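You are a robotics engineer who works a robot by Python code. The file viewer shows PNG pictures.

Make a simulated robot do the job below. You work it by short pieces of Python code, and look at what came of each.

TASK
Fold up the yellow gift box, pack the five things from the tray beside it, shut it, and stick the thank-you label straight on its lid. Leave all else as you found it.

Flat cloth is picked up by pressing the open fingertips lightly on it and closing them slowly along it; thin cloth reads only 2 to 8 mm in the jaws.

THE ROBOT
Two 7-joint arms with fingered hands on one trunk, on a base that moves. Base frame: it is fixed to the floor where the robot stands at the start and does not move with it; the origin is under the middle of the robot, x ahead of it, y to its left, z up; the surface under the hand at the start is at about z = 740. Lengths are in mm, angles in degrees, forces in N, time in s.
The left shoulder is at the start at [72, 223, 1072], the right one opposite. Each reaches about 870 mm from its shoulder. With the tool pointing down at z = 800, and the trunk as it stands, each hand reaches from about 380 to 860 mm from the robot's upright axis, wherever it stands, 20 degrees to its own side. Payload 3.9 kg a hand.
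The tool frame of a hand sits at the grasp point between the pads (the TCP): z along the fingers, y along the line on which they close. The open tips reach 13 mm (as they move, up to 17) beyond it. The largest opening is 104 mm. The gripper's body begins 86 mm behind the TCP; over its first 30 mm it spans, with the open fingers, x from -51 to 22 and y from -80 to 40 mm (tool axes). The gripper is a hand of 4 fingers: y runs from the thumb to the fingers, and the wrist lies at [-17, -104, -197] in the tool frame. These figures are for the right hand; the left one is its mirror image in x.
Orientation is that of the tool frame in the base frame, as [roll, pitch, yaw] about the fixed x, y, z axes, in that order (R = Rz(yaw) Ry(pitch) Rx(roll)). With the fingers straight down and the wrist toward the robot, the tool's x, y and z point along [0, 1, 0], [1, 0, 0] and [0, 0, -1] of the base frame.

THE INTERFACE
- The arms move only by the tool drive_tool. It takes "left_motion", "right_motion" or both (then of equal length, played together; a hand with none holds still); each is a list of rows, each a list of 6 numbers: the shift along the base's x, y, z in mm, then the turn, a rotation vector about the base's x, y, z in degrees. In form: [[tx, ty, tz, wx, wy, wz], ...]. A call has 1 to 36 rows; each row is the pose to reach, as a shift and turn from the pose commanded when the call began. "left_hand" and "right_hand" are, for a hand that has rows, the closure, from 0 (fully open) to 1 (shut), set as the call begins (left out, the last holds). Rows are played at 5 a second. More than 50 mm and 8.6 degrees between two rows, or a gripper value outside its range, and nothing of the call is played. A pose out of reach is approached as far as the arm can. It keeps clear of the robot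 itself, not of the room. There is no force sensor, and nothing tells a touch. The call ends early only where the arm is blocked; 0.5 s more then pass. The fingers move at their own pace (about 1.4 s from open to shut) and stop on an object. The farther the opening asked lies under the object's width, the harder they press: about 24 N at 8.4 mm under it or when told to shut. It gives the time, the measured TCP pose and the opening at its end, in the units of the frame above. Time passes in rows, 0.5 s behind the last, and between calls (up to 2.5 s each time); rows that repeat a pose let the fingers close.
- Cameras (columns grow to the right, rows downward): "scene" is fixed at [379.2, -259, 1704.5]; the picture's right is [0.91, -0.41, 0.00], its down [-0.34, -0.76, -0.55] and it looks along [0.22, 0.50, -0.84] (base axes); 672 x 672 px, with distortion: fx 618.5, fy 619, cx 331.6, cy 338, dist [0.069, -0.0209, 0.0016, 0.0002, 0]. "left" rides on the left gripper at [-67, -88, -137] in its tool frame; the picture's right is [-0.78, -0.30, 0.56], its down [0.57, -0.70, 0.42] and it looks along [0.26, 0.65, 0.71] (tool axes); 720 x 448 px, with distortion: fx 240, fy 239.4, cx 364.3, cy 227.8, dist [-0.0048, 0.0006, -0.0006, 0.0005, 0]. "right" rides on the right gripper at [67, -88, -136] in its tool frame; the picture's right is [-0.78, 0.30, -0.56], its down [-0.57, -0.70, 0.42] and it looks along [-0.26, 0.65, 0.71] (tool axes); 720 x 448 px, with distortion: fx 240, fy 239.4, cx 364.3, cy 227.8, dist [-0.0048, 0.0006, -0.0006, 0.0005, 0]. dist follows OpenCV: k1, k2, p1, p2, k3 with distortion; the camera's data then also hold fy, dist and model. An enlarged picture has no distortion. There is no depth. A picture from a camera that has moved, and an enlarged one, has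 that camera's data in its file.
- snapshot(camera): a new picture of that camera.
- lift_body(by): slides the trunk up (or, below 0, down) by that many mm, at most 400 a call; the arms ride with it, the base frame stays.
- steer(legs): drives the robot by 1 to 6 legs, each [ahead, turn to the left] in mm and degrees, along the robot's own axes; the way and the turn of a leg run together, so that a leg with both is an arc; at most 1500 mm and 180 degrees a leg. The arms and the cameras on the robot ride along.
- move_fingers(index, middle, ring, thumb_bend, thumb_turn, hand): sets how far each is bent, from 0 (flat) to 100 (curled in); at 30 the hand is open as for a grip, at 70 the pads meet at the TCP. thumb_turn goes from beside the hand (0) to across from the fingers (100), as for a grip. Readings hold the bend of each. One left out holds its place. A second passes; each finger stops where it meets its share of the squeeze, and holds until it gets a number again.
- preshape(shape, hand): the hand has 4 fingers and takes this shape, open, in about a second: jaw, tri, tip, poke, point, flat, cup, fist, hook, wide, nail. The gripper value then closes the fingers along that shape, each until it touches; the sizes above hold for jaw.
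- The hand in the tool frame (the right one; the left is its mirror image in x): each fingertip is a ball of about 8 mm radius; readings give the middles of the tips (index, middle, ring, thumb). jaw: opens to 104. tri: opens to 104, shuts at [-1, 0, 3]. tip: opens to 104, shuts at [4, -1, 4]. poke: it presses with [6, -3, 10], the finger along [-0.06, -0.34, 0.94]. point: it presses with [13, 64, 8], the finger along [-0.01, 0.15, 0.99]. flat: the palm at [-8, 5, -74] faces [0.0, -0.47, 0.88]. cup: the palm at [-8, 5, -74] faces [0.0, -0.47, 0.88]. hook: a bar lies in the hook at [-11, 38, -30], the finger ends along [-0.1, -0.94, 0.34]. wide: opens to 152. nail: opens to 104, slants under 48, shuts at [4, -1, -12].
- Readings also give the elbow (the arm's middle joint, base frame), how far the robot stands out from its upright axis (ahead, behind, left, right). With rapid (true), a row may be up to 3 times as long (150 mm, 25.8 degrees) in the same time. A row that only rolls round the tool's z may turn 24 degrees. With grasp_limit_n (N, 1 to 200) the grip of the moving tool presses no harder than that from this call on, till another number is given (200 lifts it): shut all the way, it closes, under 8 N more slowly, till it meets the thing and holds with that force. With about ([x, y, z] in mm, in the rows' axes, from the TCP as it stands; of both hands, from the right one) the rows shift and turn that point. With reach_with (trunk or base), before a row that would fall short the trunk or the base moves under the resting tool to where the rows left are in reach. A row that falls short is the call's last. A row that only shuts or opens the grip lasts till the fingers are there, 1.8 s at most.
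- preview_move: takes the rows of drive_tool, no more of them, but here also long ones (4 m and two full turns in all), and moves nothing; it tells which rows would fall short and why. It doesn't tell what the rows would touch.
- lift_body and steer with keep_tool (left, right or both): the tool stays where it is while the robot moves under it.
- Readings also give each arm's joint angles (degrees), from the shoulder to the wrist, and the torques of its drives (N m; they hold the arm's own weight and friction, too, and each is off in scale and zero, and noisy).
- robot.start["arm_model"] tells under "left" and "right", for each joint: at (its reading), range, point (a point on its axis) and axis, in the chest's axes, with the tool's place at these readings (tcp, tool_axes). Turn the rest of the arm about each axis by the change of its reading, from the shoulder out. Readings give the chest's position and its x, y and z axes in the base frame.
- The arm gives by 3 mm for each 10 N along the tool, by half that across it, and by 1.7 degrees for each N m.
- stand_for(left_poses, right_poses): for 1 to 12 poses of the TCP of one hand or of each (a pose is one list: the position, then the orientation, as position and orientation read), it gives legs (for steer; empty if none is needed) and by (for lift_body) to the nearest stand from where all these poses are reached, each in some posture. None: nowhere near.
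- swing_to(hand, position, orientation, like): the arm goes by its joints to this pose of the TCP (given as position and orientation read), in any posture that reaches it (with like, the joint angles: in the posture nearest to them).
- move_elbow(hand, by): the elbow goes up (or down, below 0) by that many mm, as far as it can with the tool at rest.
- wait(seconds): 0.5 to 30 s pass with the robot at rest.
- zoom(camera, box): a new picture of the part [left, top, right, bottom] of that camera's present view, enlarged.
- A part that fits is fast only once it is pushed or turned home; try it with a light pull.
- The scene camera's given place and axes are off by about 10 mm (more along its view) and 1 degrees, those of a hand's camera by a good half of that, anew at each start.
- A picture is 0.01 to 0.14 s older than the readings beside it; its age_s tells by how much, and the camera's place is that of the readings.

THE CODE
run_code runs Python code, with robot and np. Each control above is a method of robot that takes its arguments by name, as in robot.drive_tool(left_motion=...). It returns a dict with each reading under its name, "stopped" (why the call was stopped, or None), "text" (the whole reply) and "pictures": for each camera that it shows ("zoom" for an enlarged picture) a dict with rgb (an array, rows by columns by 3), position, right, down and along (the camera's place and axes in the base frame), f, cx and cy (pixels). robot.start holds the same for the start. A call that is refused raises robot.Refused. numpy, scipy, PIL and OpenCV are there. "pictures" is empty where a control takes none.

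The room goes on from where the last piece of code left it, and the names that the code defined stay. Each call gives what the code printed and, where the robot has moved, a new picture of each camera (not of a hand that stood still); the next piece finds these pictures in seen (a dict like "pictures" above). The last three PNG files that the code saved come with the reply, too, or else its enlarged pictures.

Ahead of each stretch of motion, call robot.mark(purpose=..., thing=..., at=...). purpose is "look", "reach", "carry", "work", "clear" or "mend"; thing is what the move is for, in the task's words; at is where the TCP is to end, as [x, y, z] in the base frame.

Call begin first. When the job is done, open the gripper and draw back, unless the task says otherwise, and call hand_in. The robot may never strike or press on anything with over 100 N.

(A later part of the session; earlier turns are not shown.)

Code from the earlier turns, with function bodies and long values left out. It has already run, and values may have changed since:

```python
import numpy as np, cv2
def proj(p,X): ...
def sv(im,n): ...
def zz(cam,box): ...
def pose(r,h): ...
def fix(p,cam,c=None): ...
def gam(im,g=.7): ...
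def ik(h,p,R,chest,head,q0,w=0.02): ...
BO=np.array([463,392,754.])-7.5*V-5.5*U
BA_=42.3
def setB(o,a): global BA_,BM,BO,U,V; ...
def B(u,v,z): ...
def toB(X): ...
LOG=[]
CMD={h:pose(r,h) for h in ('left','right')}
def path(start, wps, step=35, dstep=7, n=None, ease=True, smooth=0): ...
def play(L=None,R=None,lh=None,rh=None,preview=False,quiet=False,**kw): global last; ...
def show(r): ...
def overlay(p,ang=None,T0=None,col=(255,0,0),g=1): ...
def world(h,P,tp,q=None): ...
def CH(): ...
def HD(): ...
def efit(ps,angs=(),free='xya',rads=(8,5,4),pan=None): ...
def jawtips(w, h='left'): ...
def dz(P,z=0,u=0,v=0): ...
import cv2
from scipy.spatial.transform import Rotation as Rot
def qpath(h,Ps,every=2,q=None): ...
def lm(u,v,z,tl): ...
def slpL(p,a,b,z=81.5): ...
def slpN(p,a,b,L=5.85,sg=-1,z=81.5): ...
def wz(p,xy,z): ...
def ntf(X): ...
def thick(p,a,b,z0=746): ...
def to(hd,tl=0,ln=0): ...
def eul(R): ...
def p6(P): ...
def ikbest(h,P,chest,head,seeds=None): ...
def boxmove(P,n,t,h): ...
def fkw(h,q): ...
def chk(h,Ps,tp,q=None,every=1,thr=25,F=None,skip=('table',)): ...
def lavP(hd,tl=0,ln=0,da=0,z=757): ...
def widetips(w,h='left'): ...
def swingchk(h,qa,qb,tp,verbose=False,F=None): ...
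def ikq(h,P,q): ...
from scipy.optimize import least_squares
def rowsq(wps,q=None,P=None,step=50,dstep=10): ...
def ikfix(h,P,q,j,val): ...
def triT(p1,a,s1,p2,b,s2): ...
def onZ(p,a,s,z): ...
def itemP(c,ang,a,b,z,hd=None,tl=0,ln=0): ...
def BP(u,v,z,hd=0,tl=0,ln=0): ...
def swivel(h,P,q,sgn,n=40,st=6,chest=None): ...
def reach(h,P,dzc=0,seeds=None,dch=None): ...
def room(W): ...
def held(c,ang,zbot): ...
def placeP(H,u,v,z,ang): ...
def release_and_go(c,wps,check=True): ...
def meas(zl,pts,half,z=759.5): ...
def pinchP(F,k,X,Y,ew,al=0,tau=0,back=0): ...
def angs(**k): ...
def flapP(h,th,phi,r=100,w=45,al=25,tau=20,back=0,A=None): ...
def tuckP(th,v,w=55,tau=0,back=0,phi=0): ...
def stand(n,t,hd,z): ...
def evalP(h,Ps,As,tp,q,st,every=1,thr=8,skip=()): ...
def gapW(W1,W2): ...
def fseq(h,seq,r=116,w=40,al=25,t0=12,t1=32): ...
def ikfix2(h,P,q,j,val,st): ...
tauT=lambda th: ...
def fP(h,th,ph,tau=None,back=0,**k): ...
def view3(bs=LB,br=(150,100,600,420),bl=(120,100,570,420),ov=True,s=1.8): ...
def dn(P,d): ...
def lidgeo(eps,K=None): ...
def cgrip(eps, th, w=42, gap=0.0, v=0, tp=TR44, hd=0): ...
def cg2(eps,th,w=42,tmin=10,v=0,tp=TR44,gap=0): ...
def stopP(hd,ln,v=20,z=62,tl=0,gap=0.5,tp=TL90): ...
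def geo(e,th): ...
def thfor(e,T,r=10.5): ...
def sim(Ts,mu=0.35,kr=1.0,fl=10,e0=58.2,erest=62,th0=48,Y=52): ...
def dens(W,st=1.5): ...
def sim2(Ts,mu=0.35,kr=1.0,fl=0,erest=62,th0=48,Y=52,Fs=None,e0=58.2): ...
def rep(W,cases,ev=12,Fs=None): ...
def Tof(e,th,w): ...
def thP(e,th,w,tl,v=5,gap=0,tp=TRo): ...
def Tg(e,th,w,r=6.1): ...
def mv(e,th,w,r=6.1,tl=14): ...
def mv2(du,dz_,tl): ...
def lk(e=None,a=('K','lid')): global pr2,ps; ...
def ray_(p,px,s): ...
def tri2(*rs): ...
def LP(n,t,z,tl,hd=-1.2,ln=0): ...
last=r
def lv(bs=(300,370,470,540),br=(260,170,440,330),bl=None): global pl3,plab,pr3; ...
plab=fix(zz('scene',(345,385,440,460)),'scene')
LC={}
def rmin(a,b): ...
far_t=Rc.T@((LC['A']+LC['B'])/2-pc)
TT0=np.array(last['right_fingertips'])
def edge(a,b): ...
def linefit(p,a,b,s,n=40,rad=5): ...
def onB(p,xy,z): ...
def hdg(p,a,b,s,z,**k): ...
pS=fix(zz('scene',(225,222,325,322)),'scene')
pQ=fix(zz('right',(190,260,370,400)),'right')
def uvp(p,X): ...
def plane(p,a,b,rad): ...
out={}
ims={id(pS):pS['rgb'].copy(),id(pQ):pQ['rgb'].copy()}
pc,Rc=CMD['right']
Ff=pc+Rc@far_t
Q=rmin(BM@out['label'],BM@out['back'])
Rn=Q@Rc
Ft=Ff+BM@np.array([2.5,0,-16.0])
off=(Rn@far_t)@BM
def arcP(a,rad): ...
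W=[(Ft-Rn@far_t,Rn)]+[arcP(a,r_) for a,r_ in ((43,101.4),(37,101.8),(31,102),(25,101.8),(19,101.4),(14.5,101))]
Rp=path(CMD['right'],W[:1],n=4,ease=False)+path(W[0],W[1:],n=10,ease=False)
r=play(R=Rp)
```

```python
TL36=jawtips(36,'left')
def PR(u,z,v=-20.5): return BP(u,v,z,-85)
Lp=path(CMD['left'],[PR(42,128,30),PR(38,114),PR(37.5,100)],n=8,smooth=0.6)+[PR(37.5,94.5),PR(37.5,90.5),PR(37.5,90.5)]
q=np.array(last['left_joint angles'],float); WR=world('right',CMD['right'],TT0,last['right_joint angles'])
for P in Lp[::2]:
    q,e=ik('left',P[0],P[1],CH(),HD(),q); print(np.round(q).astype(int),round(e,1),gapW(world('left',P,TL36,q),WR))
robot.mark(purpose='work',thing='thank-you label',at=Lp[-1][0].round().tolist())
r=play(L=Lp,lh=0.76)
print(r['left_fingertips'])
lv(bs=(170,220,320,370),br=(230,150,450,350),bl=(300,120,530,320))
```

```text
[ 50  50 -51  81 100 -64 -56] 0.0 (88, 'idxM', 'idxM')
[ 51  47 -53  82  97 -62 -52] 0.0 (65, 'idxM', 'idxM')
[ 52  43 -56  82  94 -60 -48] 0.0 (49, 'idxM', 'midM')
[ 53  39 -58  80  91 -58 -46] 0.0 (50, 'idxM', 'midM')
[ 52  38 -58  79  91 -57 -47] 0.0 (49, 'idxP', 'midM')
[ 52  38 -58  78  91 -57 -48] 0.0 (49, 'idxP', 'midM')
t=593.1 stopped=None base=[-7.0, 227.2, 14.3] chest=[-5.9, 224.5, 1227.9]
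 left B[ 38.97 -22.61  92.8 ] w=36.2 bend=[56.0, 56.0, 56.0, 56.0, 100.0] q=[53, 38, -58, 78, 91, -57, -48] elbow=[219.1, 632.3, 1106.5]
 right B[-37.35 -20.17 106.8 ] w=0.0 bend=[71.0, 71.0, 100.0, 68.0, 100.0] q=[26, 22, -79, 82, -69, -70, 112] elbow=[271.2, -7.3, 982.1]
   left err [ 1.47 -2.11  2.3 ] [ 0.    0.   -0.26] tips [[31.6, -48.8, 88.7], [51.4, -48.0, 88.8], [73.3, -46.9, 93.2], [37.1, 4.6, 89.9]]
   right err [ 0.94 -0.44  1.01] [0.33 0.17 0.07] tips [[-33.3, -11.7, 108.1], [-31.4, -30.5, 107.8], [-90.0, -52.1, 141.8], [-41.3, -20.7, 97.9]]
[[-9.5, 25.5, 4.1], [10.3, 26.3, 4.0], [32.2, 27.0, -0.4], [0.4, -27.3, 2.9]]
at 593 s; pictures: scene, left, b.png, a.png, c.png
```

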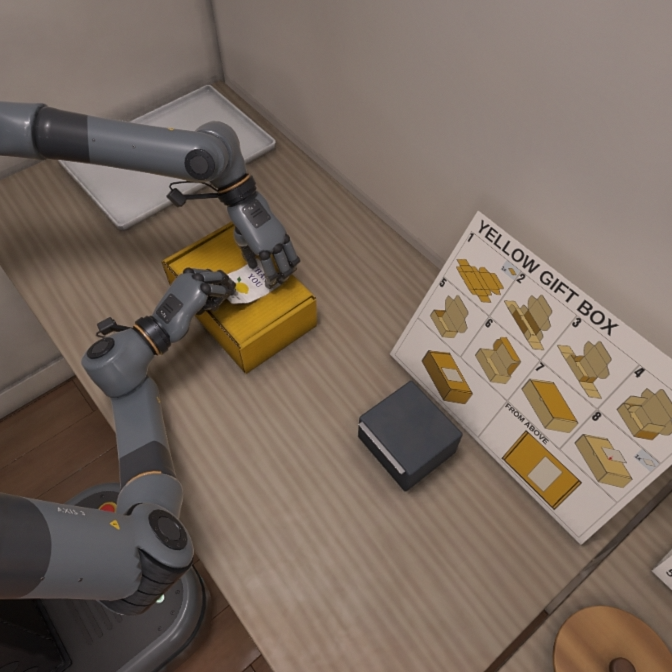

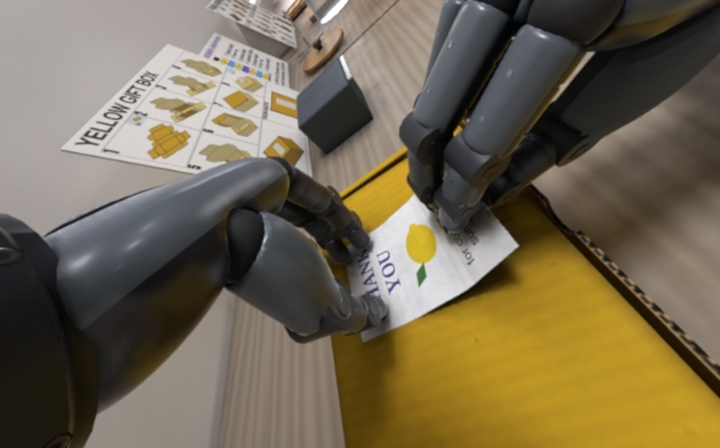

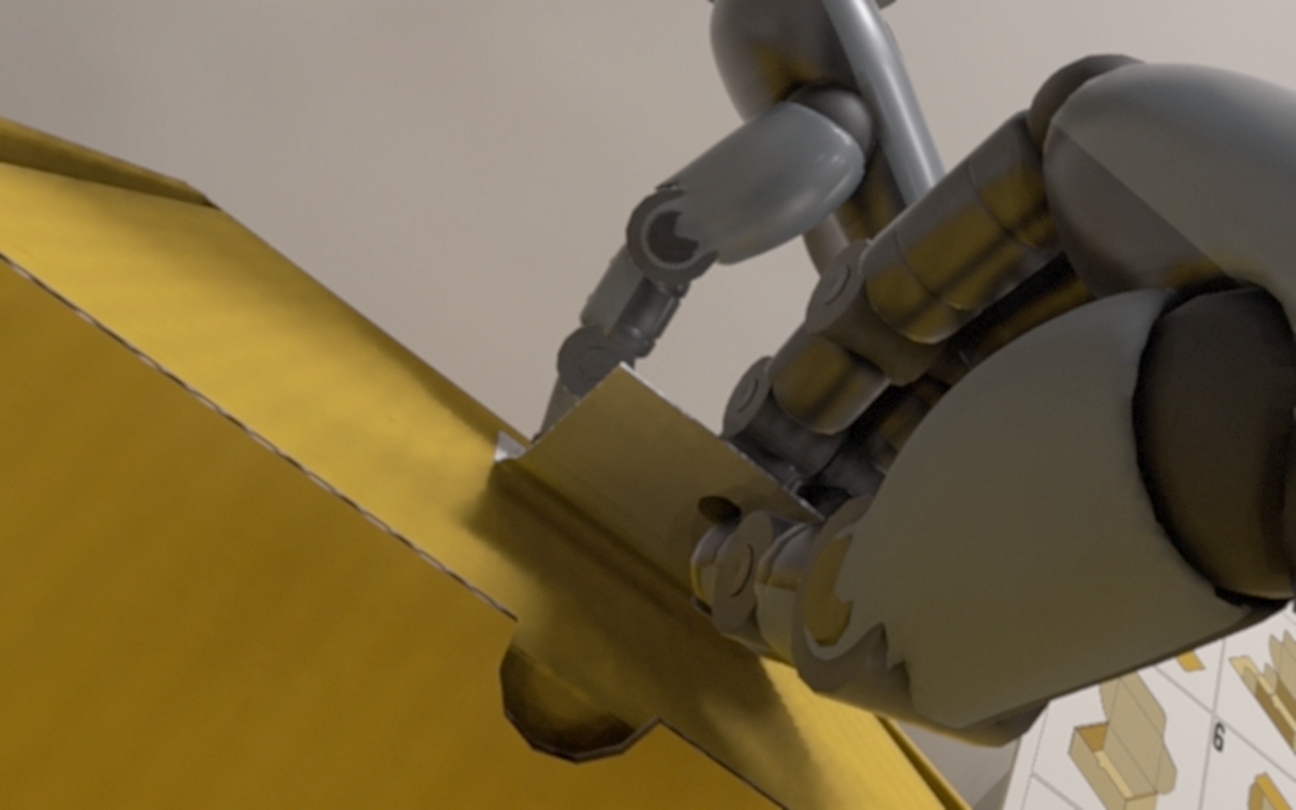

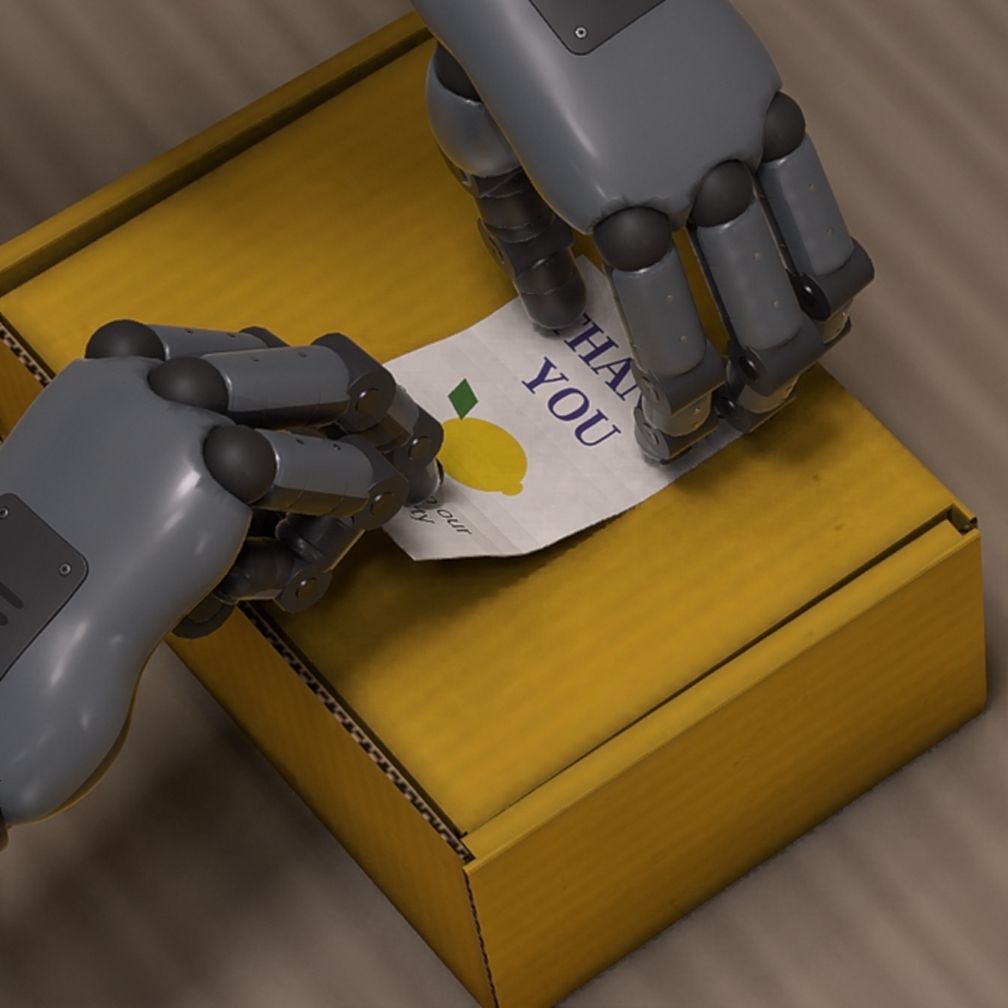

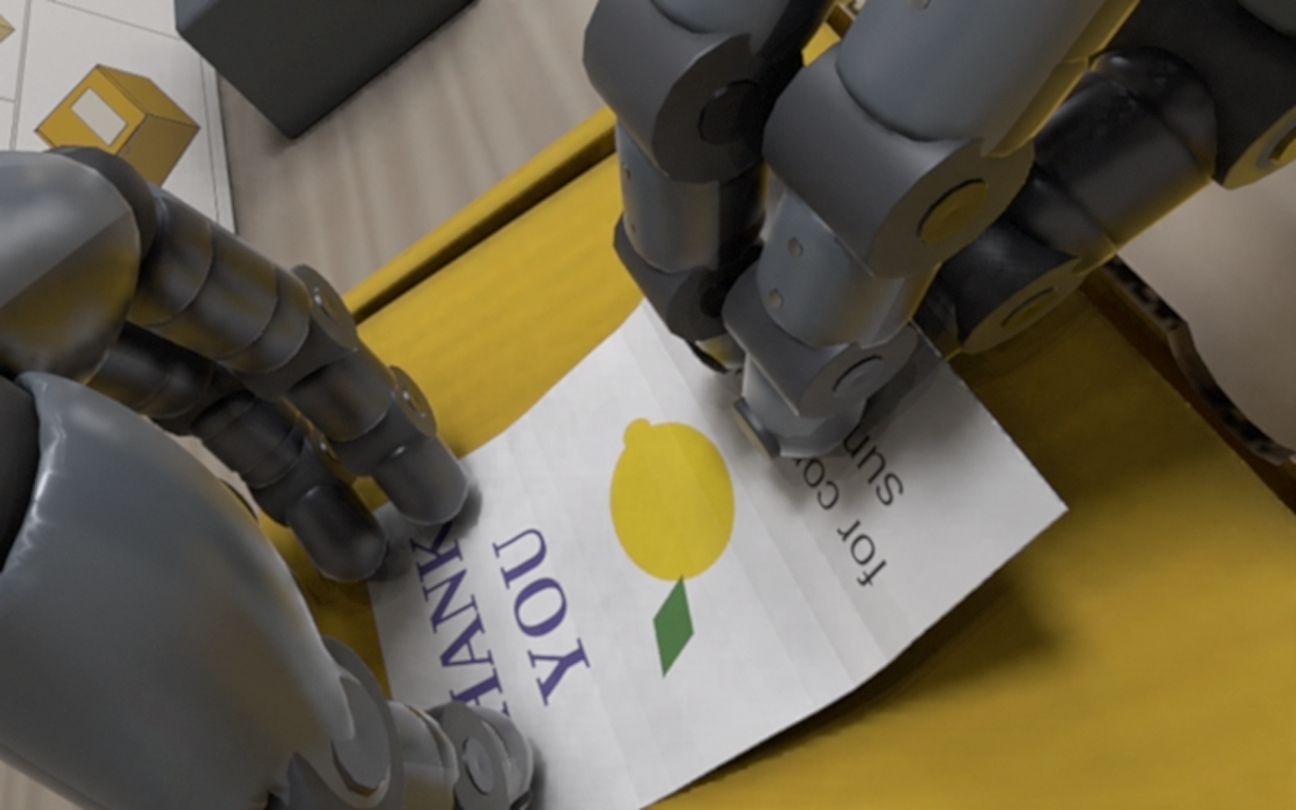

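```python
pL=fix(zz('left',(330,230,460,360)),'left'); sv(cv2.resize(gam(pL['rgb'],0.8),None,fx=2,fy=2,interpolation=cv2.INTER_CUBIC),'c.png')
pS=fix(zz('scene',(225,245,300,320)),'scene'); sv(cv2.resize(pS['rgb'],None,fx=1.6,fy=1.6,interpolation=cv2.INTER_CUBIC),'a.png')
print(onB(plab,((581+.5)/1.5-.5,(257+.5)/1.5-.5),82))
```

```text
[55.7  18.91 82.  ]
at 593 s; pictures: c.png, a.png
```

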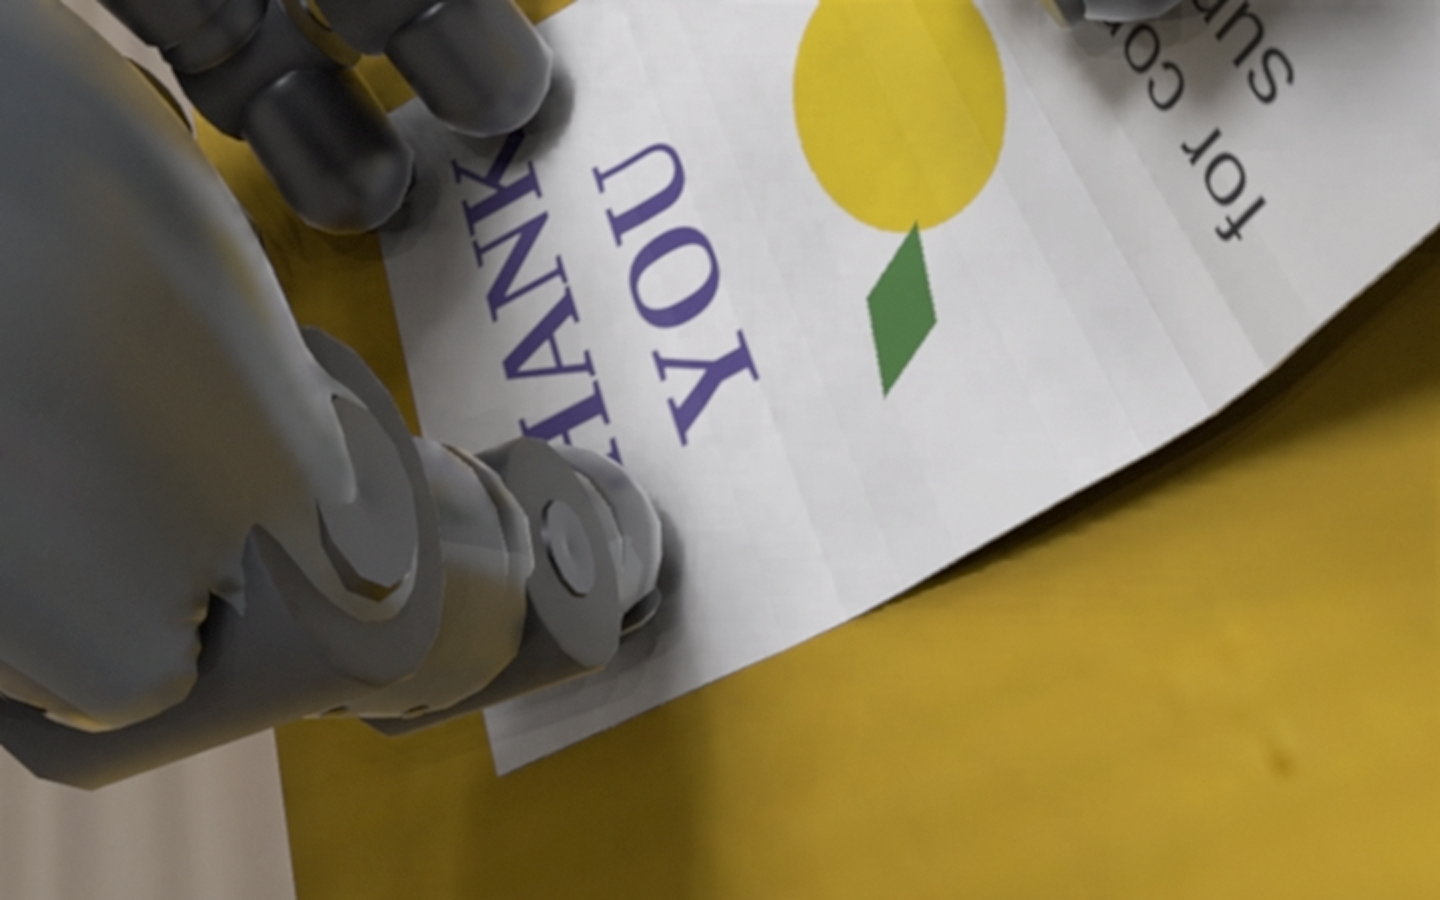

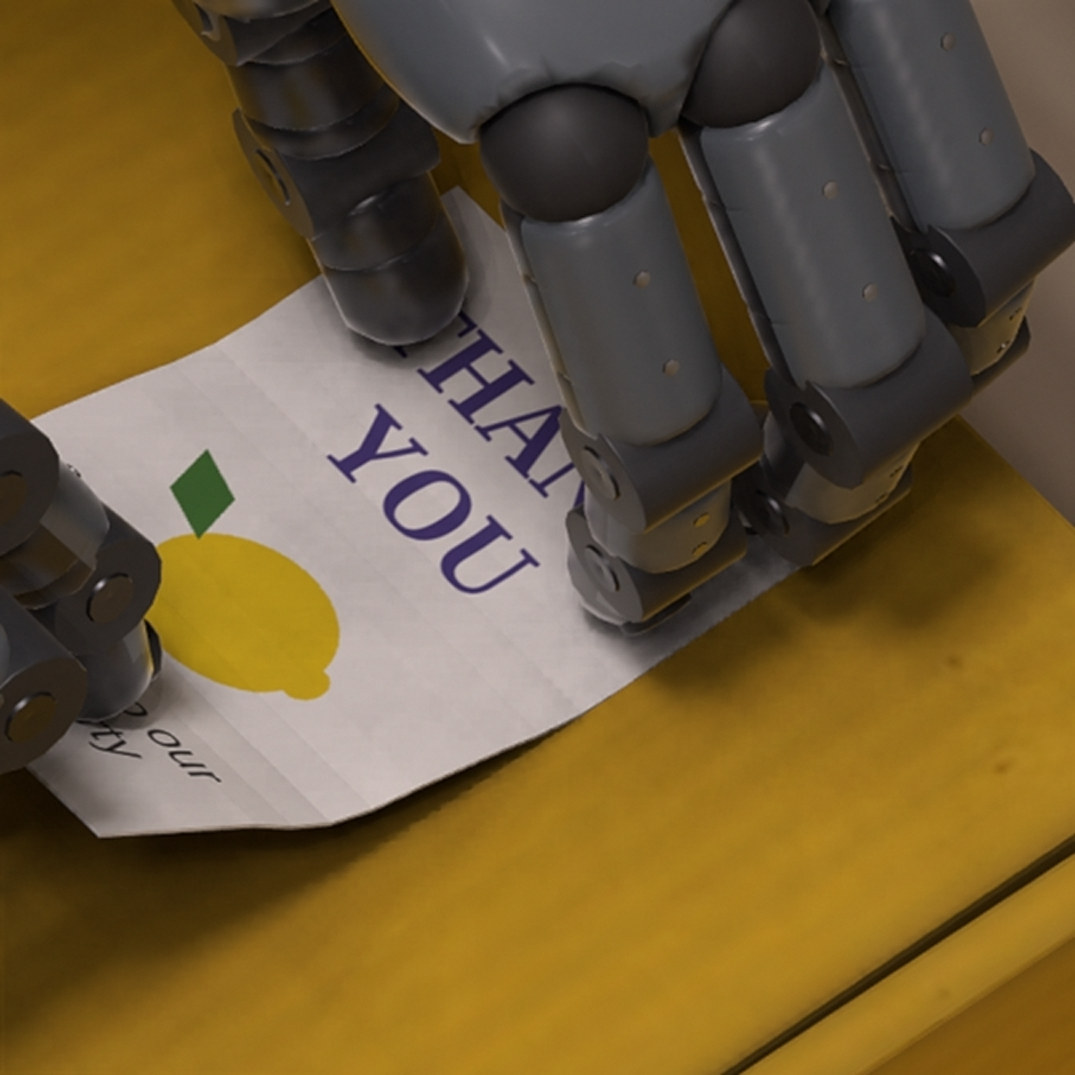

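```python
print('far',hdg(pL,(384,255),(415,415),2,82.3,rad=3),'left',hdg(pL,(499,775),(850,620),2,82,rad=3),'back',hdg(pL,(275,740),(296,895),2,82.3,rad=3))
a=onB(pL,(np.array((384,255))+.5)/2-.5,82.3); b=onB(pL,(np.array((498,775))+.5)/2-.5,82.3); print(a,b,np.degrees(np.arctan2(-(b-a)[0],(b-a)[1])))
print('scene right',hdg(pS,(800,568),(610,695),1.6,82,rad=3))
```

```text
far (array([ 57.5, -38.9]), array([ 57.3, -18.2]), 0.73, 0.05) left (array([56.7, 19.7]), array([17.9, 19.7]), 0.0, 0.11) back (array([82.8,  7.4]), array([82.8, 22.3]), 0.0, 0.05)
[ 57.29 -38.78  82.3 ] [56.6  19.69 82.3 ] 0.6796092716356302
scene right (array([ 52.5, -57.3]), array([ 22.9, -58.1]), 1.54, 0.16)
at 593 s; pictures: none, as the robot has not moved
```

```python
R0=CMD['right']
RH=BP(-175,-70,185,4,42)
W=[dz(R0,3,-4),dz(R0,6,-20),dz(R0,22,-55),RH]
Rp=[dz(R0,1.5,-1),W[0]]+path(W[0],W[1:],n=10,smooth=0.5)
q=chk('right',Rp,jawtips(16,'right'),every=2)
robot.mark(purpose='clear',thing='thank-you label',at=RH[0].round().tolist())
r=play(R=Rp,rh=0.85)
lv(bs=(170,220,320,370),br=(200,130,480,380),bl=(330,130,580,360))
```

```text
0 [26, 22, -79, 82, -69, -71, 111] e0 wallL 568(cam) wallB 366(midT) low 39(j6) [('lid/thT', 3.8), ('lid/thM', 6.6), ('F/thM', 7.6), ('F/thT', 9.8)]
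2 [26, 22, -80, 84, -69, -71, 110] e0 wallL 568(cam) wallB 377(midT) low 41(j6) [('F/thM', 6.3), ('lid/thT', 7.1), ('F/thT', 7.3), ('lid/thM', 9.9)]
4 [23, 24, -81, 90, -71, -75, 107] e0 wallL 569(cam) wallB 409(midT) low 52(j6) [('F/thT', 18.3), ('lid/thT', 24.2), ('tuck/thT', 24.7)]
6 [20, 28, -81, 101, -68, -76, 101] e0 wallL 582(cam) wallB 440(midT) low 81(j6) []
8 [16, 33, -81, 112, -65, -78, 96] e0 wallL 600(cam) wallB 467(midM) low 117(j6) []
10 [14, 37, -81, 121, -62, -80, 92] e0 wallL 616(cam) wallB 491(midM) low 151(j6) []
11 [13, 37, -81, 123, -62, -80, 91] e0 wallL 620(cam) wallB 496(midM) low 158(j6) []
t=596.1 stopped=None base=[-7.0, 227.2, 14.3] chest=[-5.9, 224.5, 1228.0]
 left B[ 38.64 -23.03  93.  ] w=36.6 bend=[56.0, 56.0, 56.0, 55.0, 100.0] q=[53, 38, -58, 78, 91, -57, -48] elbow=[220.1, 635.7, 1110.6]
 right B[-172.82  -71.83  186.6 ] w=16.7 bend=[64.0, 64.0, 95.0, 62.0, 100.0] q=[13, 38, -81, 123, -61, -80, 91] elbow=[223.8, -101.6, 987.0]
   left err [ 1.14 -2.53  2.5 ] [-0.19 -0.12 -0.46] tips [[31.2, -49.2, 89.0], [51.0, -48.4, 89.1], [72.9, -47.4, 93.6], [36.9, 4.2, 90.0]]
   right err [ 2.18 -1.83  1.6 ] [ 0.01 -0.2   0.04] tips [[-159.6, -62.6, 193.2], [-158.0, -80.8, 194.1], [-212.3, -104.8, 222.1], [-184.0, -73.4, 171.6]]
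at 596 s; pictures: scene, right, b.png, a.png, c.png
```

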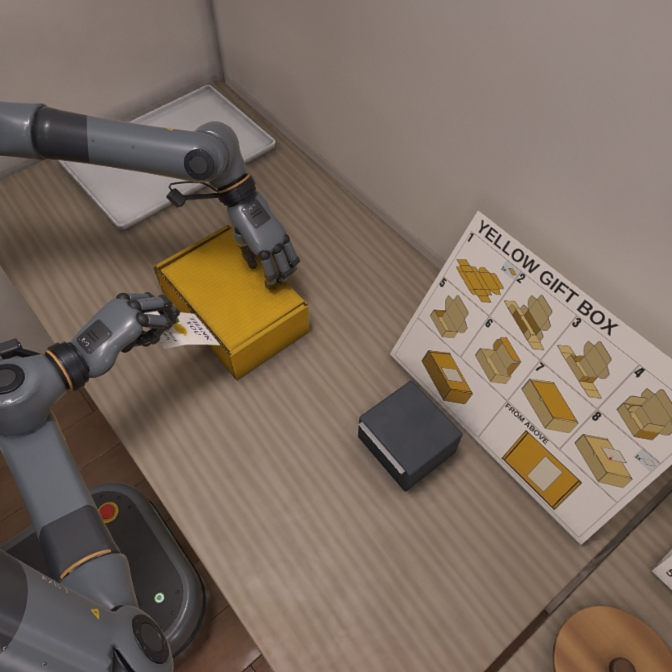

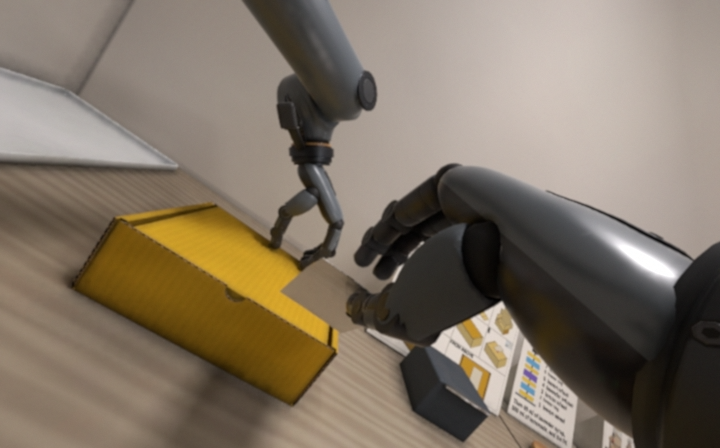

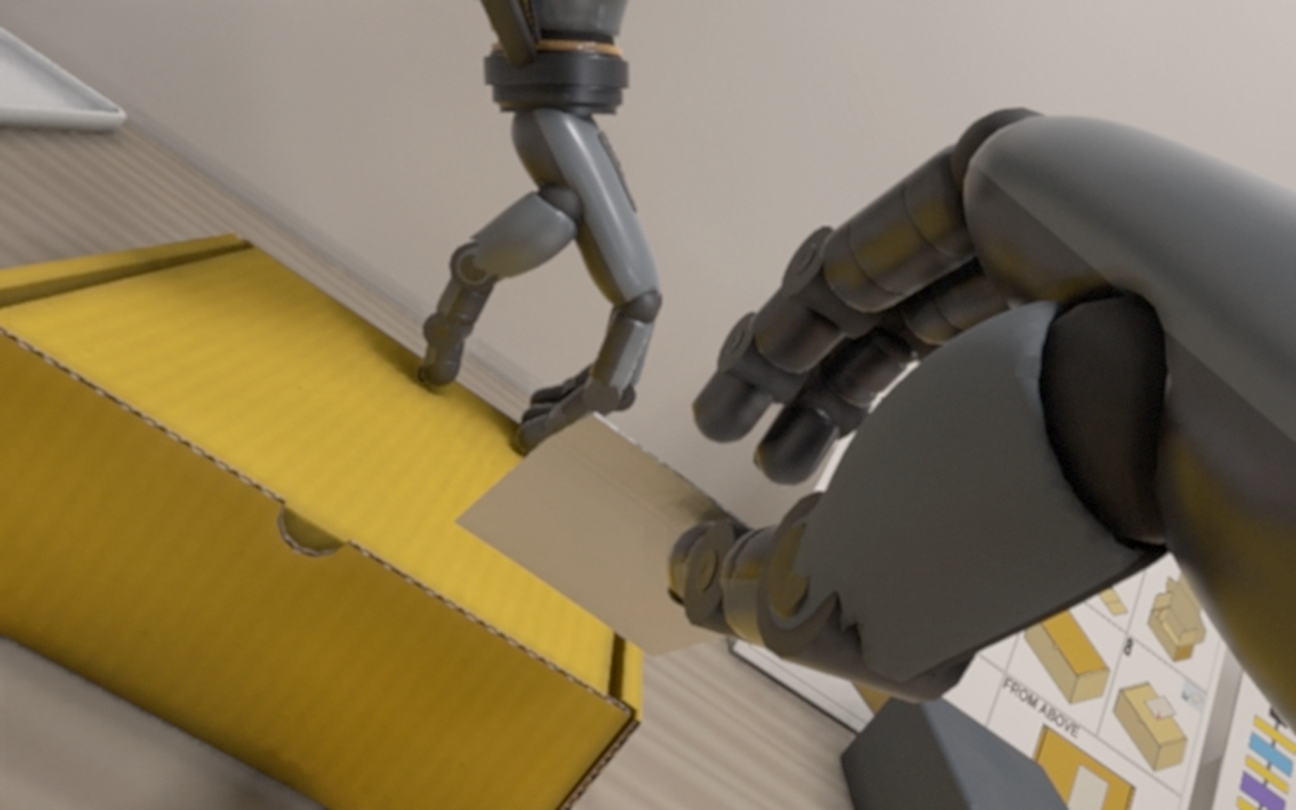

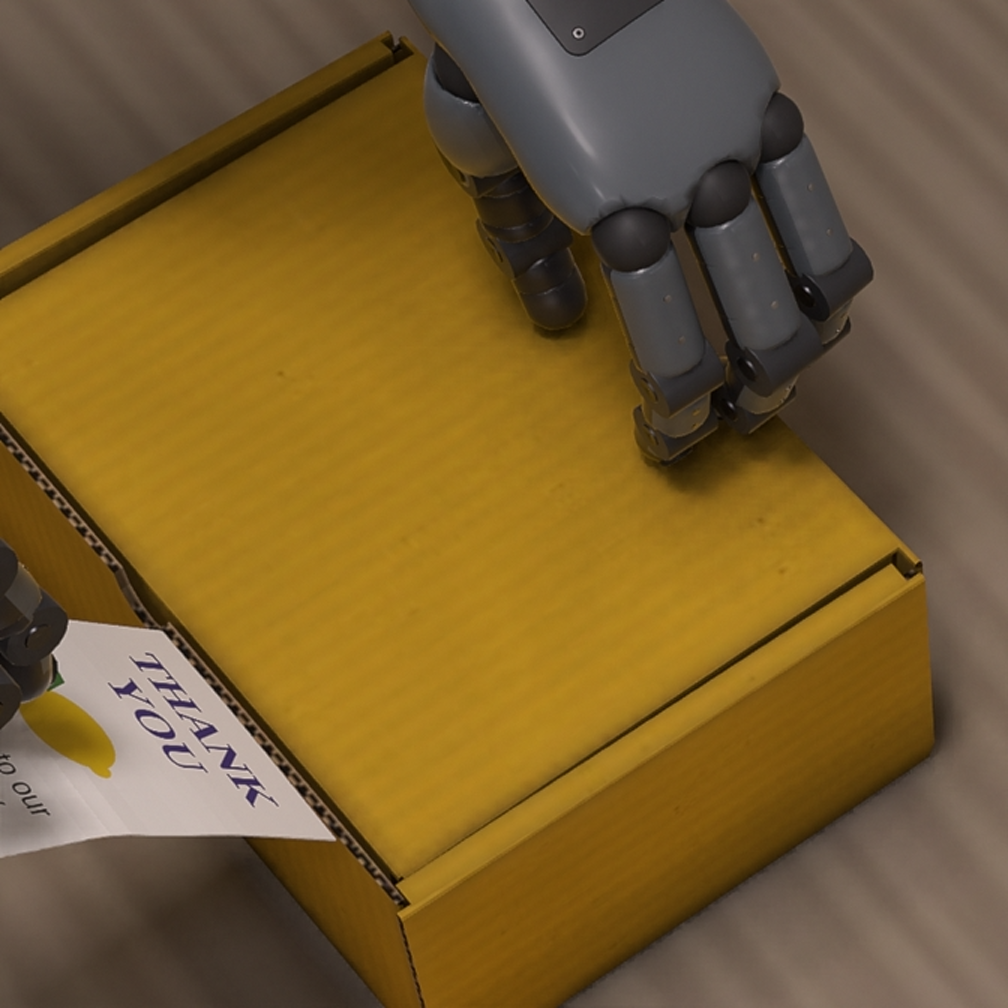

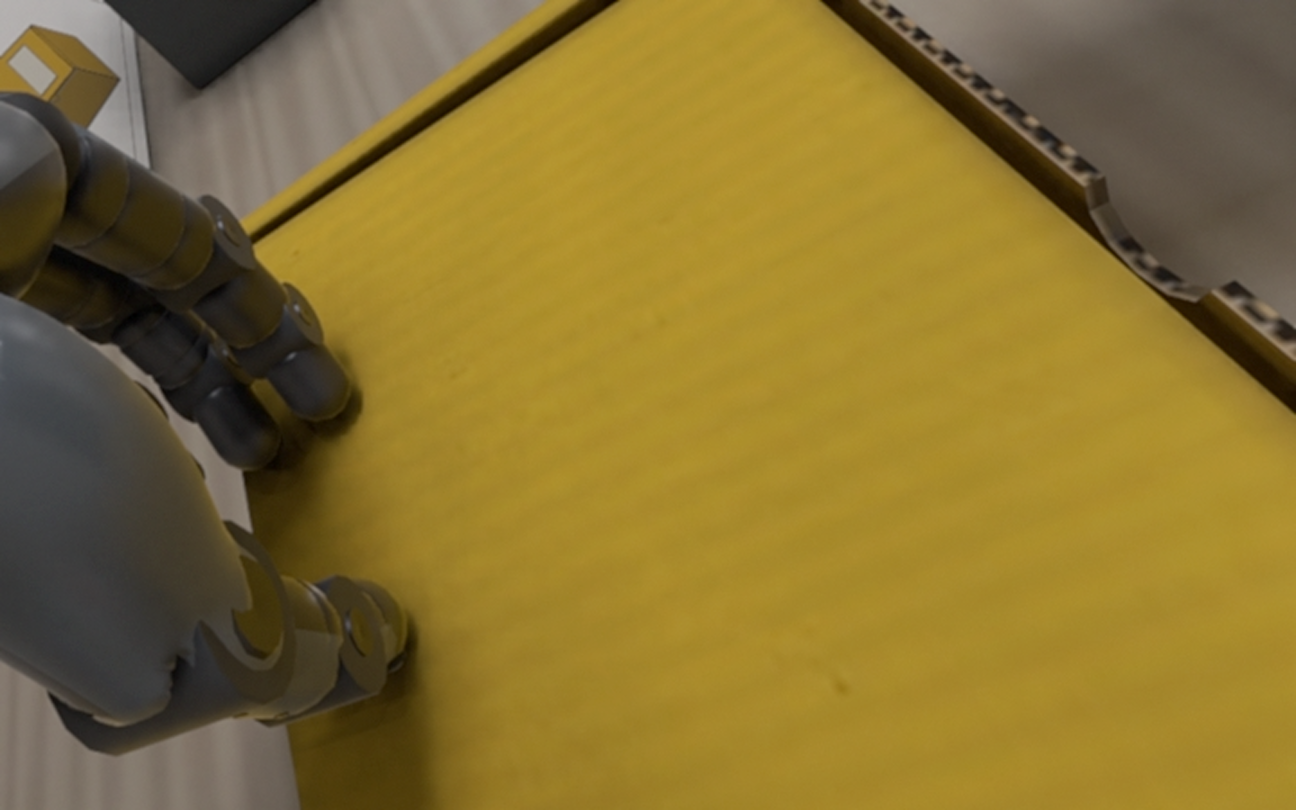

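```python
setB(B(-22,0,0),BA_)
ps=fix(zz('scene',(130,200,330,400)),'scene')
efit([ps],angs=(),rads=(14,10,6,4,3),pan=['base','F','K','sL','sR','pL','pR'])
sv(cv2.resize(overlay(ps),None,fx=1.5,fy=1.5,interpolation=cv2.INTER_CUBIC),'c.png')
plab=fix(zz('scene',(140,280,240,380)),'scene'); sv(cv2.resize(plab['rgb'],None,fx=1.8,fy=1.8,interpolation=cv2.INTER_CUBIC),'a.png')
pr3=fix(zz('right',(260,230,420,350)),'right'); sv(cv2.resize(gam(pr3['rgb'],0.6),None,fx=2.4,fy=2.4,interpolation=cv2.INTER_CUBIC),'b.png')
show(last); print(last['right_fingertips'])
for l in LOG[-5:]: print(l['time_s'],l['left_joint torques'],l['left_joint angles'])
```

```text
n,t [598.1 293.1] head 0.6 zrp [0. 0. 0.] {} med res 0.26 {'base': 19, 'F': 11, 'K': 8, 'sL': 17, 'sR': 16, 'pL': 11}
t=596.1 stopped=None base=[-7.0, 227.2, 14.3] chest=[-5.9, 224.5, 1228.0]
 left B[ 57.8 -21.2  93. ] w=36.6 bend=[56.0, 56.0, 56.0, 55.0, 100.0] q=[53, 38, -58, 78, 91, -57, -48] elbow=[220.1, 635.7, 1110.6]
 right B[-153.16  -72.14  186.6 ] w=16.7 bend=[64.0, 64.0, 95.0, 62.0, 100.0] q=[13, 38, -81, 123, -61, -80, 91] elbow=[223.8, -101.6, 987.0]
   left err [ 1.17 -2.52  2.5 ] [-0.19 -0.12 -0.46] tips [[50.6, -47.5, 89.0], [70.4, -46.5, 89.1], [92.3, -45.2, 93.6], [55.8, 6.0, 90.0]]
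   right err [ 2.2  -1.81  1.6 ] [ 0.02 -0.2   0.04] tips [[-140.0, -62.8, 193.2], [-138.3, -81.0, 194.1], [-192.3, -105.5, 222.1], [-164.3, -73.8, 171.6]]
[[8.3, 14.7, 4.4], [-10.0, 15.5, 3.9], [-30.1, -7.1, -54.3], [-0.8, -18.4, 3.5]]
583.2 [18.04, 7.05, 9.14, 2.72, -0.1, 0.23, 0.04] [50.2, 50.5, -51.0, 80.1, 100.5, -64.7, -57.5]
587.6 [17.44, 6.62, 8.93, 2.54, -0.08, 0.19, 0.02] [50.3, 50.6, -51.0, 80.1, 100.5, -64.7, -57.5]
590.8 [17.91, 6.56, 8.81, 2.6, -0.1, 0.21, 0.02] [50.3, 50.6, -51.0, 80.2, 100.5, -64.7, -57.5]
593.1 [14.84, 4.82, 6.78, 2.62, -0.27, 0.07, 0.03] [52.8, 37.5, -58.2, 77.5, 91.3, -56.9, -48.2]
596.1 [15.0, 5.46, 6.98, 1.9, -0.53, -0.01, -0.06] [52.6, 37.6, -58.1, 77.7, 91.4, -56.7, -48.4]
at 596 s; pictures: c.png, a.png, b.png
```

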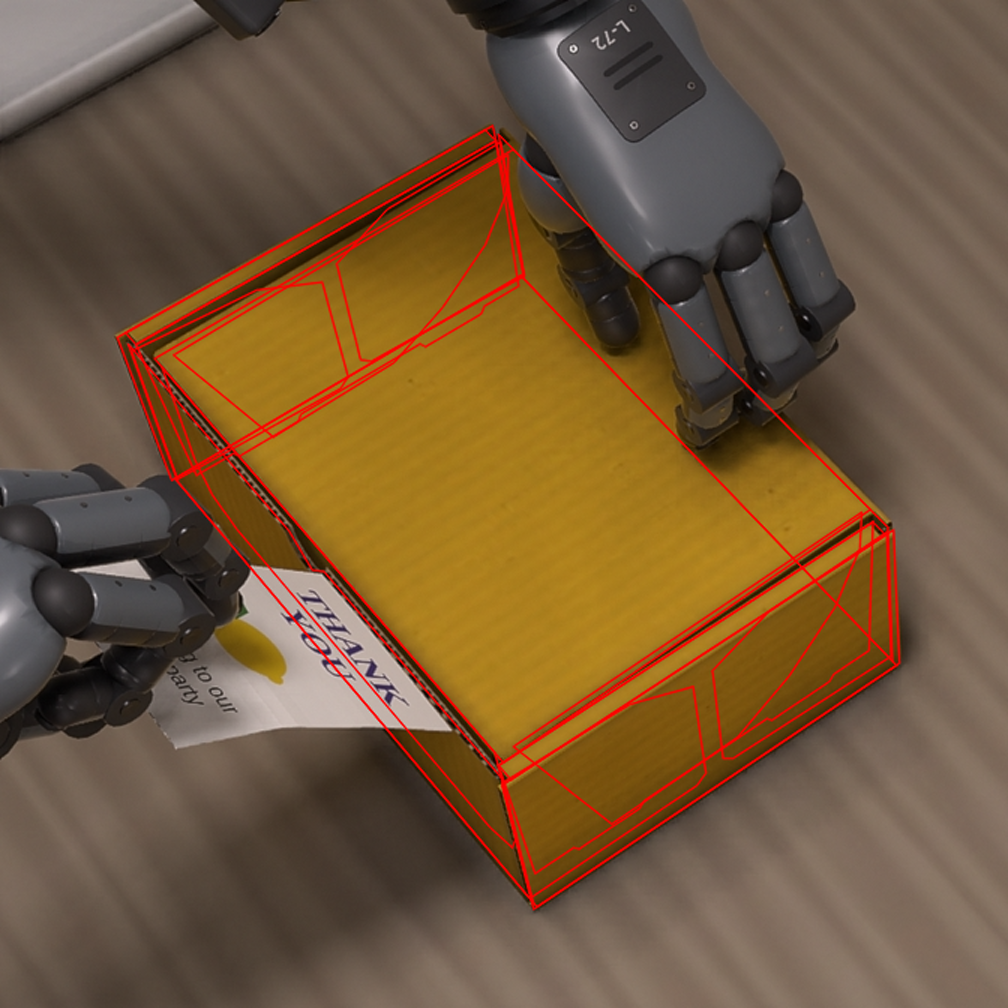

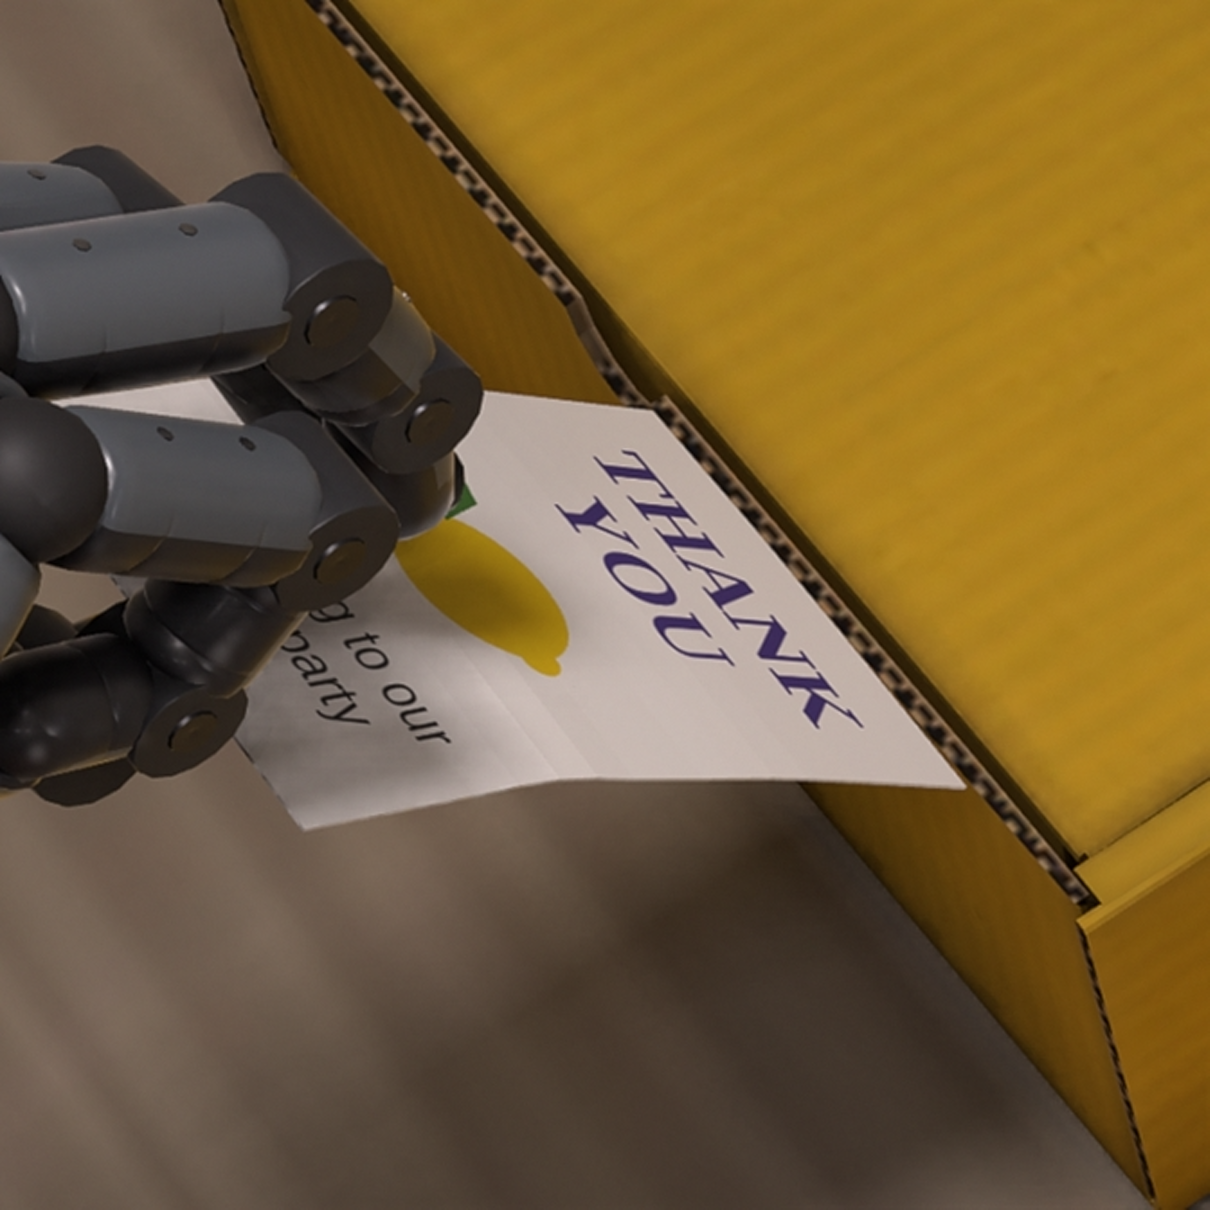

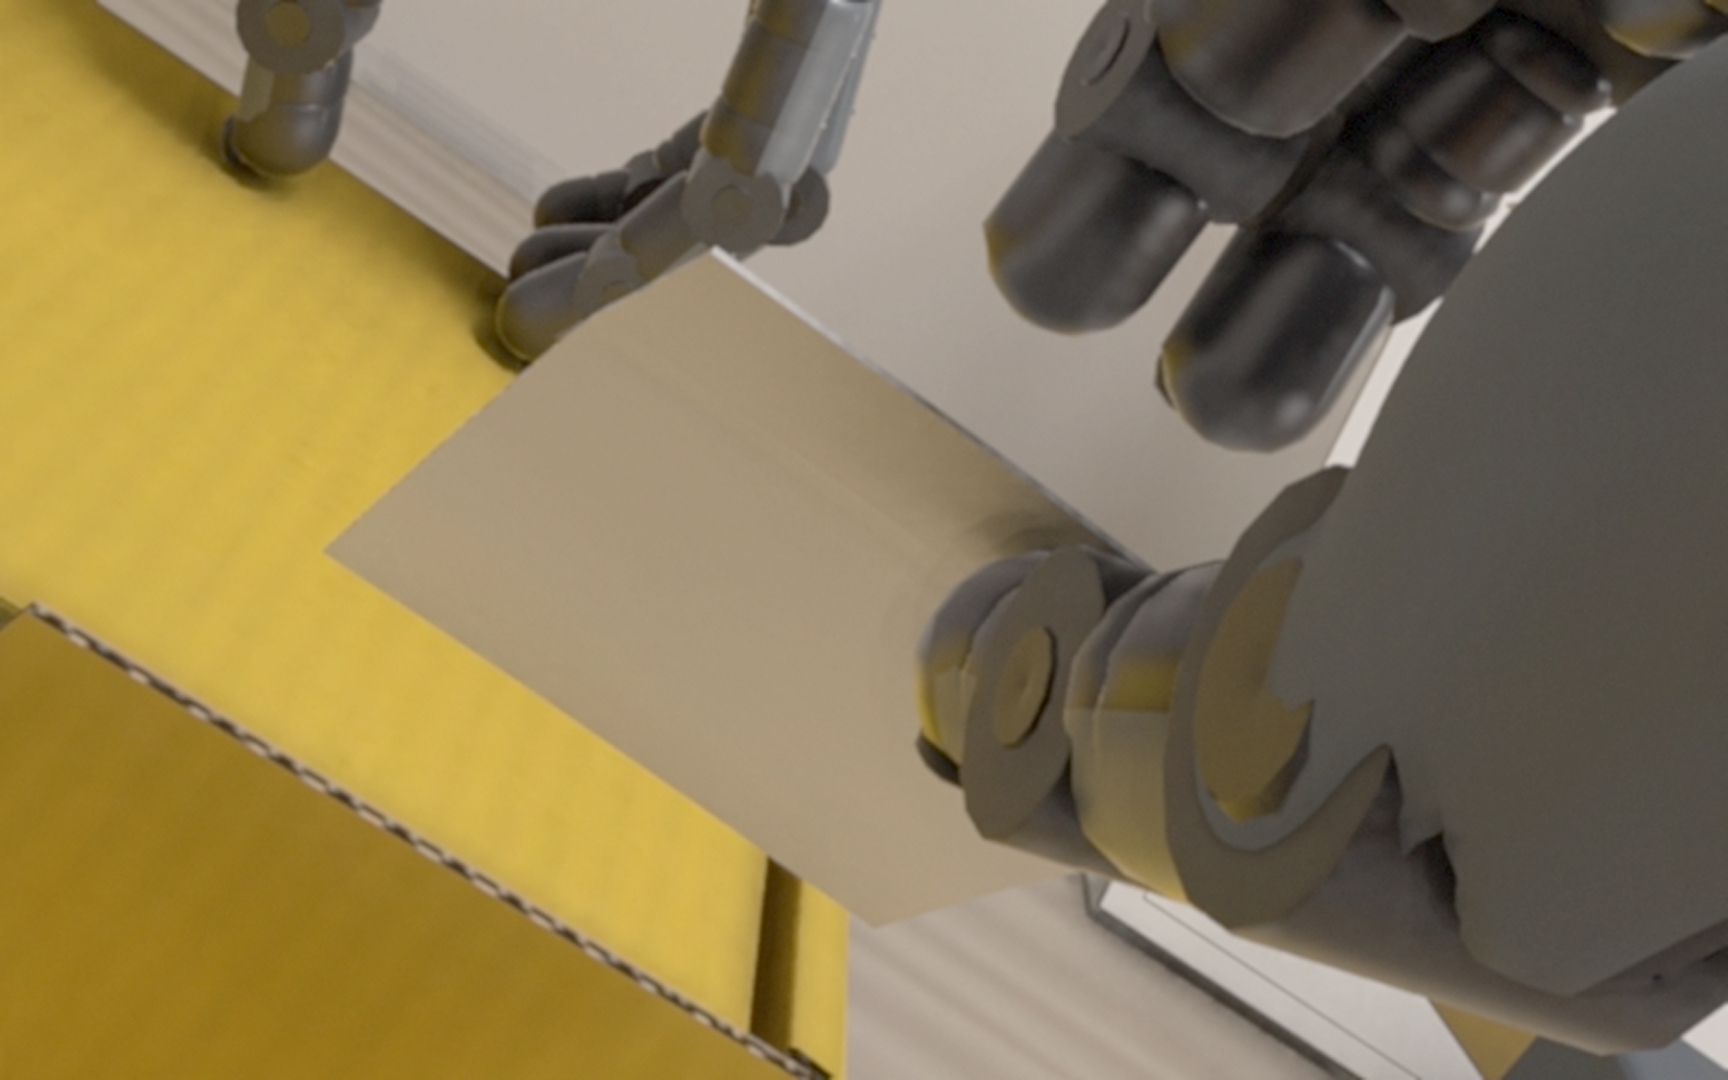

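```python
pR,RR=pose(last,'right')
for nm,a,b in (('A',(654,410),(324,551)),('B',(966,789),(877,928))):
    X,e=tri2(ray_(plab,a,1.8),ray_(pr3,b,2.4)); LC[nm]=X; print(nm,toB(X).round(1),e,'tool',((X-pR)@RR).round(1))
print(edge(LC['A'],LC['B']))
# near corners: one ray each, 76 apart, 113 from the far ones, near edge parallel to the far one
oc,dc=ray_(plab,(303,830),1.8); od,dd=ray_(pr3,(713,251),2.4)
def res(x):
    C=oc+dc*x[0]; D=od+dd*x[1]; E=LC['A']-LC['B']; return np.r_[(D-C-E*76/np.linalg.norm(E))*0.5,np.linalg.norm(C-LC['B'])-113,np.linalg.norm(D-LC['A'])-113]
s=least_squares(res,[950,140]); LC['C']=oc+dc*s.x[0]; LC['D']=od+dd*s.x[1]; print(s.fun.round(1))
for nm in 'CD': print(nm,toB(LC[nm]).round(1),'tool',((LC[nm]-pR)@RR).round(1))
print(edge(LC['D'],LC['C']))
```

```text
A [-86.1 -31.7 108.4] [0.2, 0.2] tool [ 34.9  -0.6 105. ]
B [ -86.6 -107.9  105.7] [0.2, 0.2] tool [-41.   -7.4 102.6]
len 76.2 heading -0.39 roll 2.07
[0.3 0.1 0.3 0.1 0.1]
C [-169.8 -110.6  182.3] tool [-37.  -17.4 -10. ]
D [-168.7  -34.5  185.6] tool [38.8 -9.9 -7.7]
len 76.2 heading -0.82 roll 2.50
at 596 s; pictures: none, as the robot has not moved
```

```python
def onray(o,d,P,L,s0):
    b=(P-o)@d; h=L*L-np.sum((o+d*b-P)**2); return [o+d*(b+sg*np.sqrt(max(h,0))) for sg in (-1,1)]
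for X in onray(*ray_(plab,(578,779),1.8),LC['C'],38.1,0): print('hR',toB(X).round(1),np.linalg.norm(X-LC['B']).round(1))
for X in onray(*ray_(pr3,(590,315),2.4),LC['D'],38.1,0): print('hL',toB(X).round(1),np.linalg.norm(X-LC['A']).round(1))
print('thumb',toB(pR+RR@np.array(last['right_fingertips'][3])).round(1))
```

```text
hR [-143.  -134.2  195.6] 109.3
hR [-136.8 -112.7  163.4] 76.6
hL [-205.6  -26.8  191. ] 145.3
hL [-136.5  -33.9  165.3] 76.0
thumb [-164.3  -73.8  171.6]
at 596 s; pictures: none, as the robot has not moved
```

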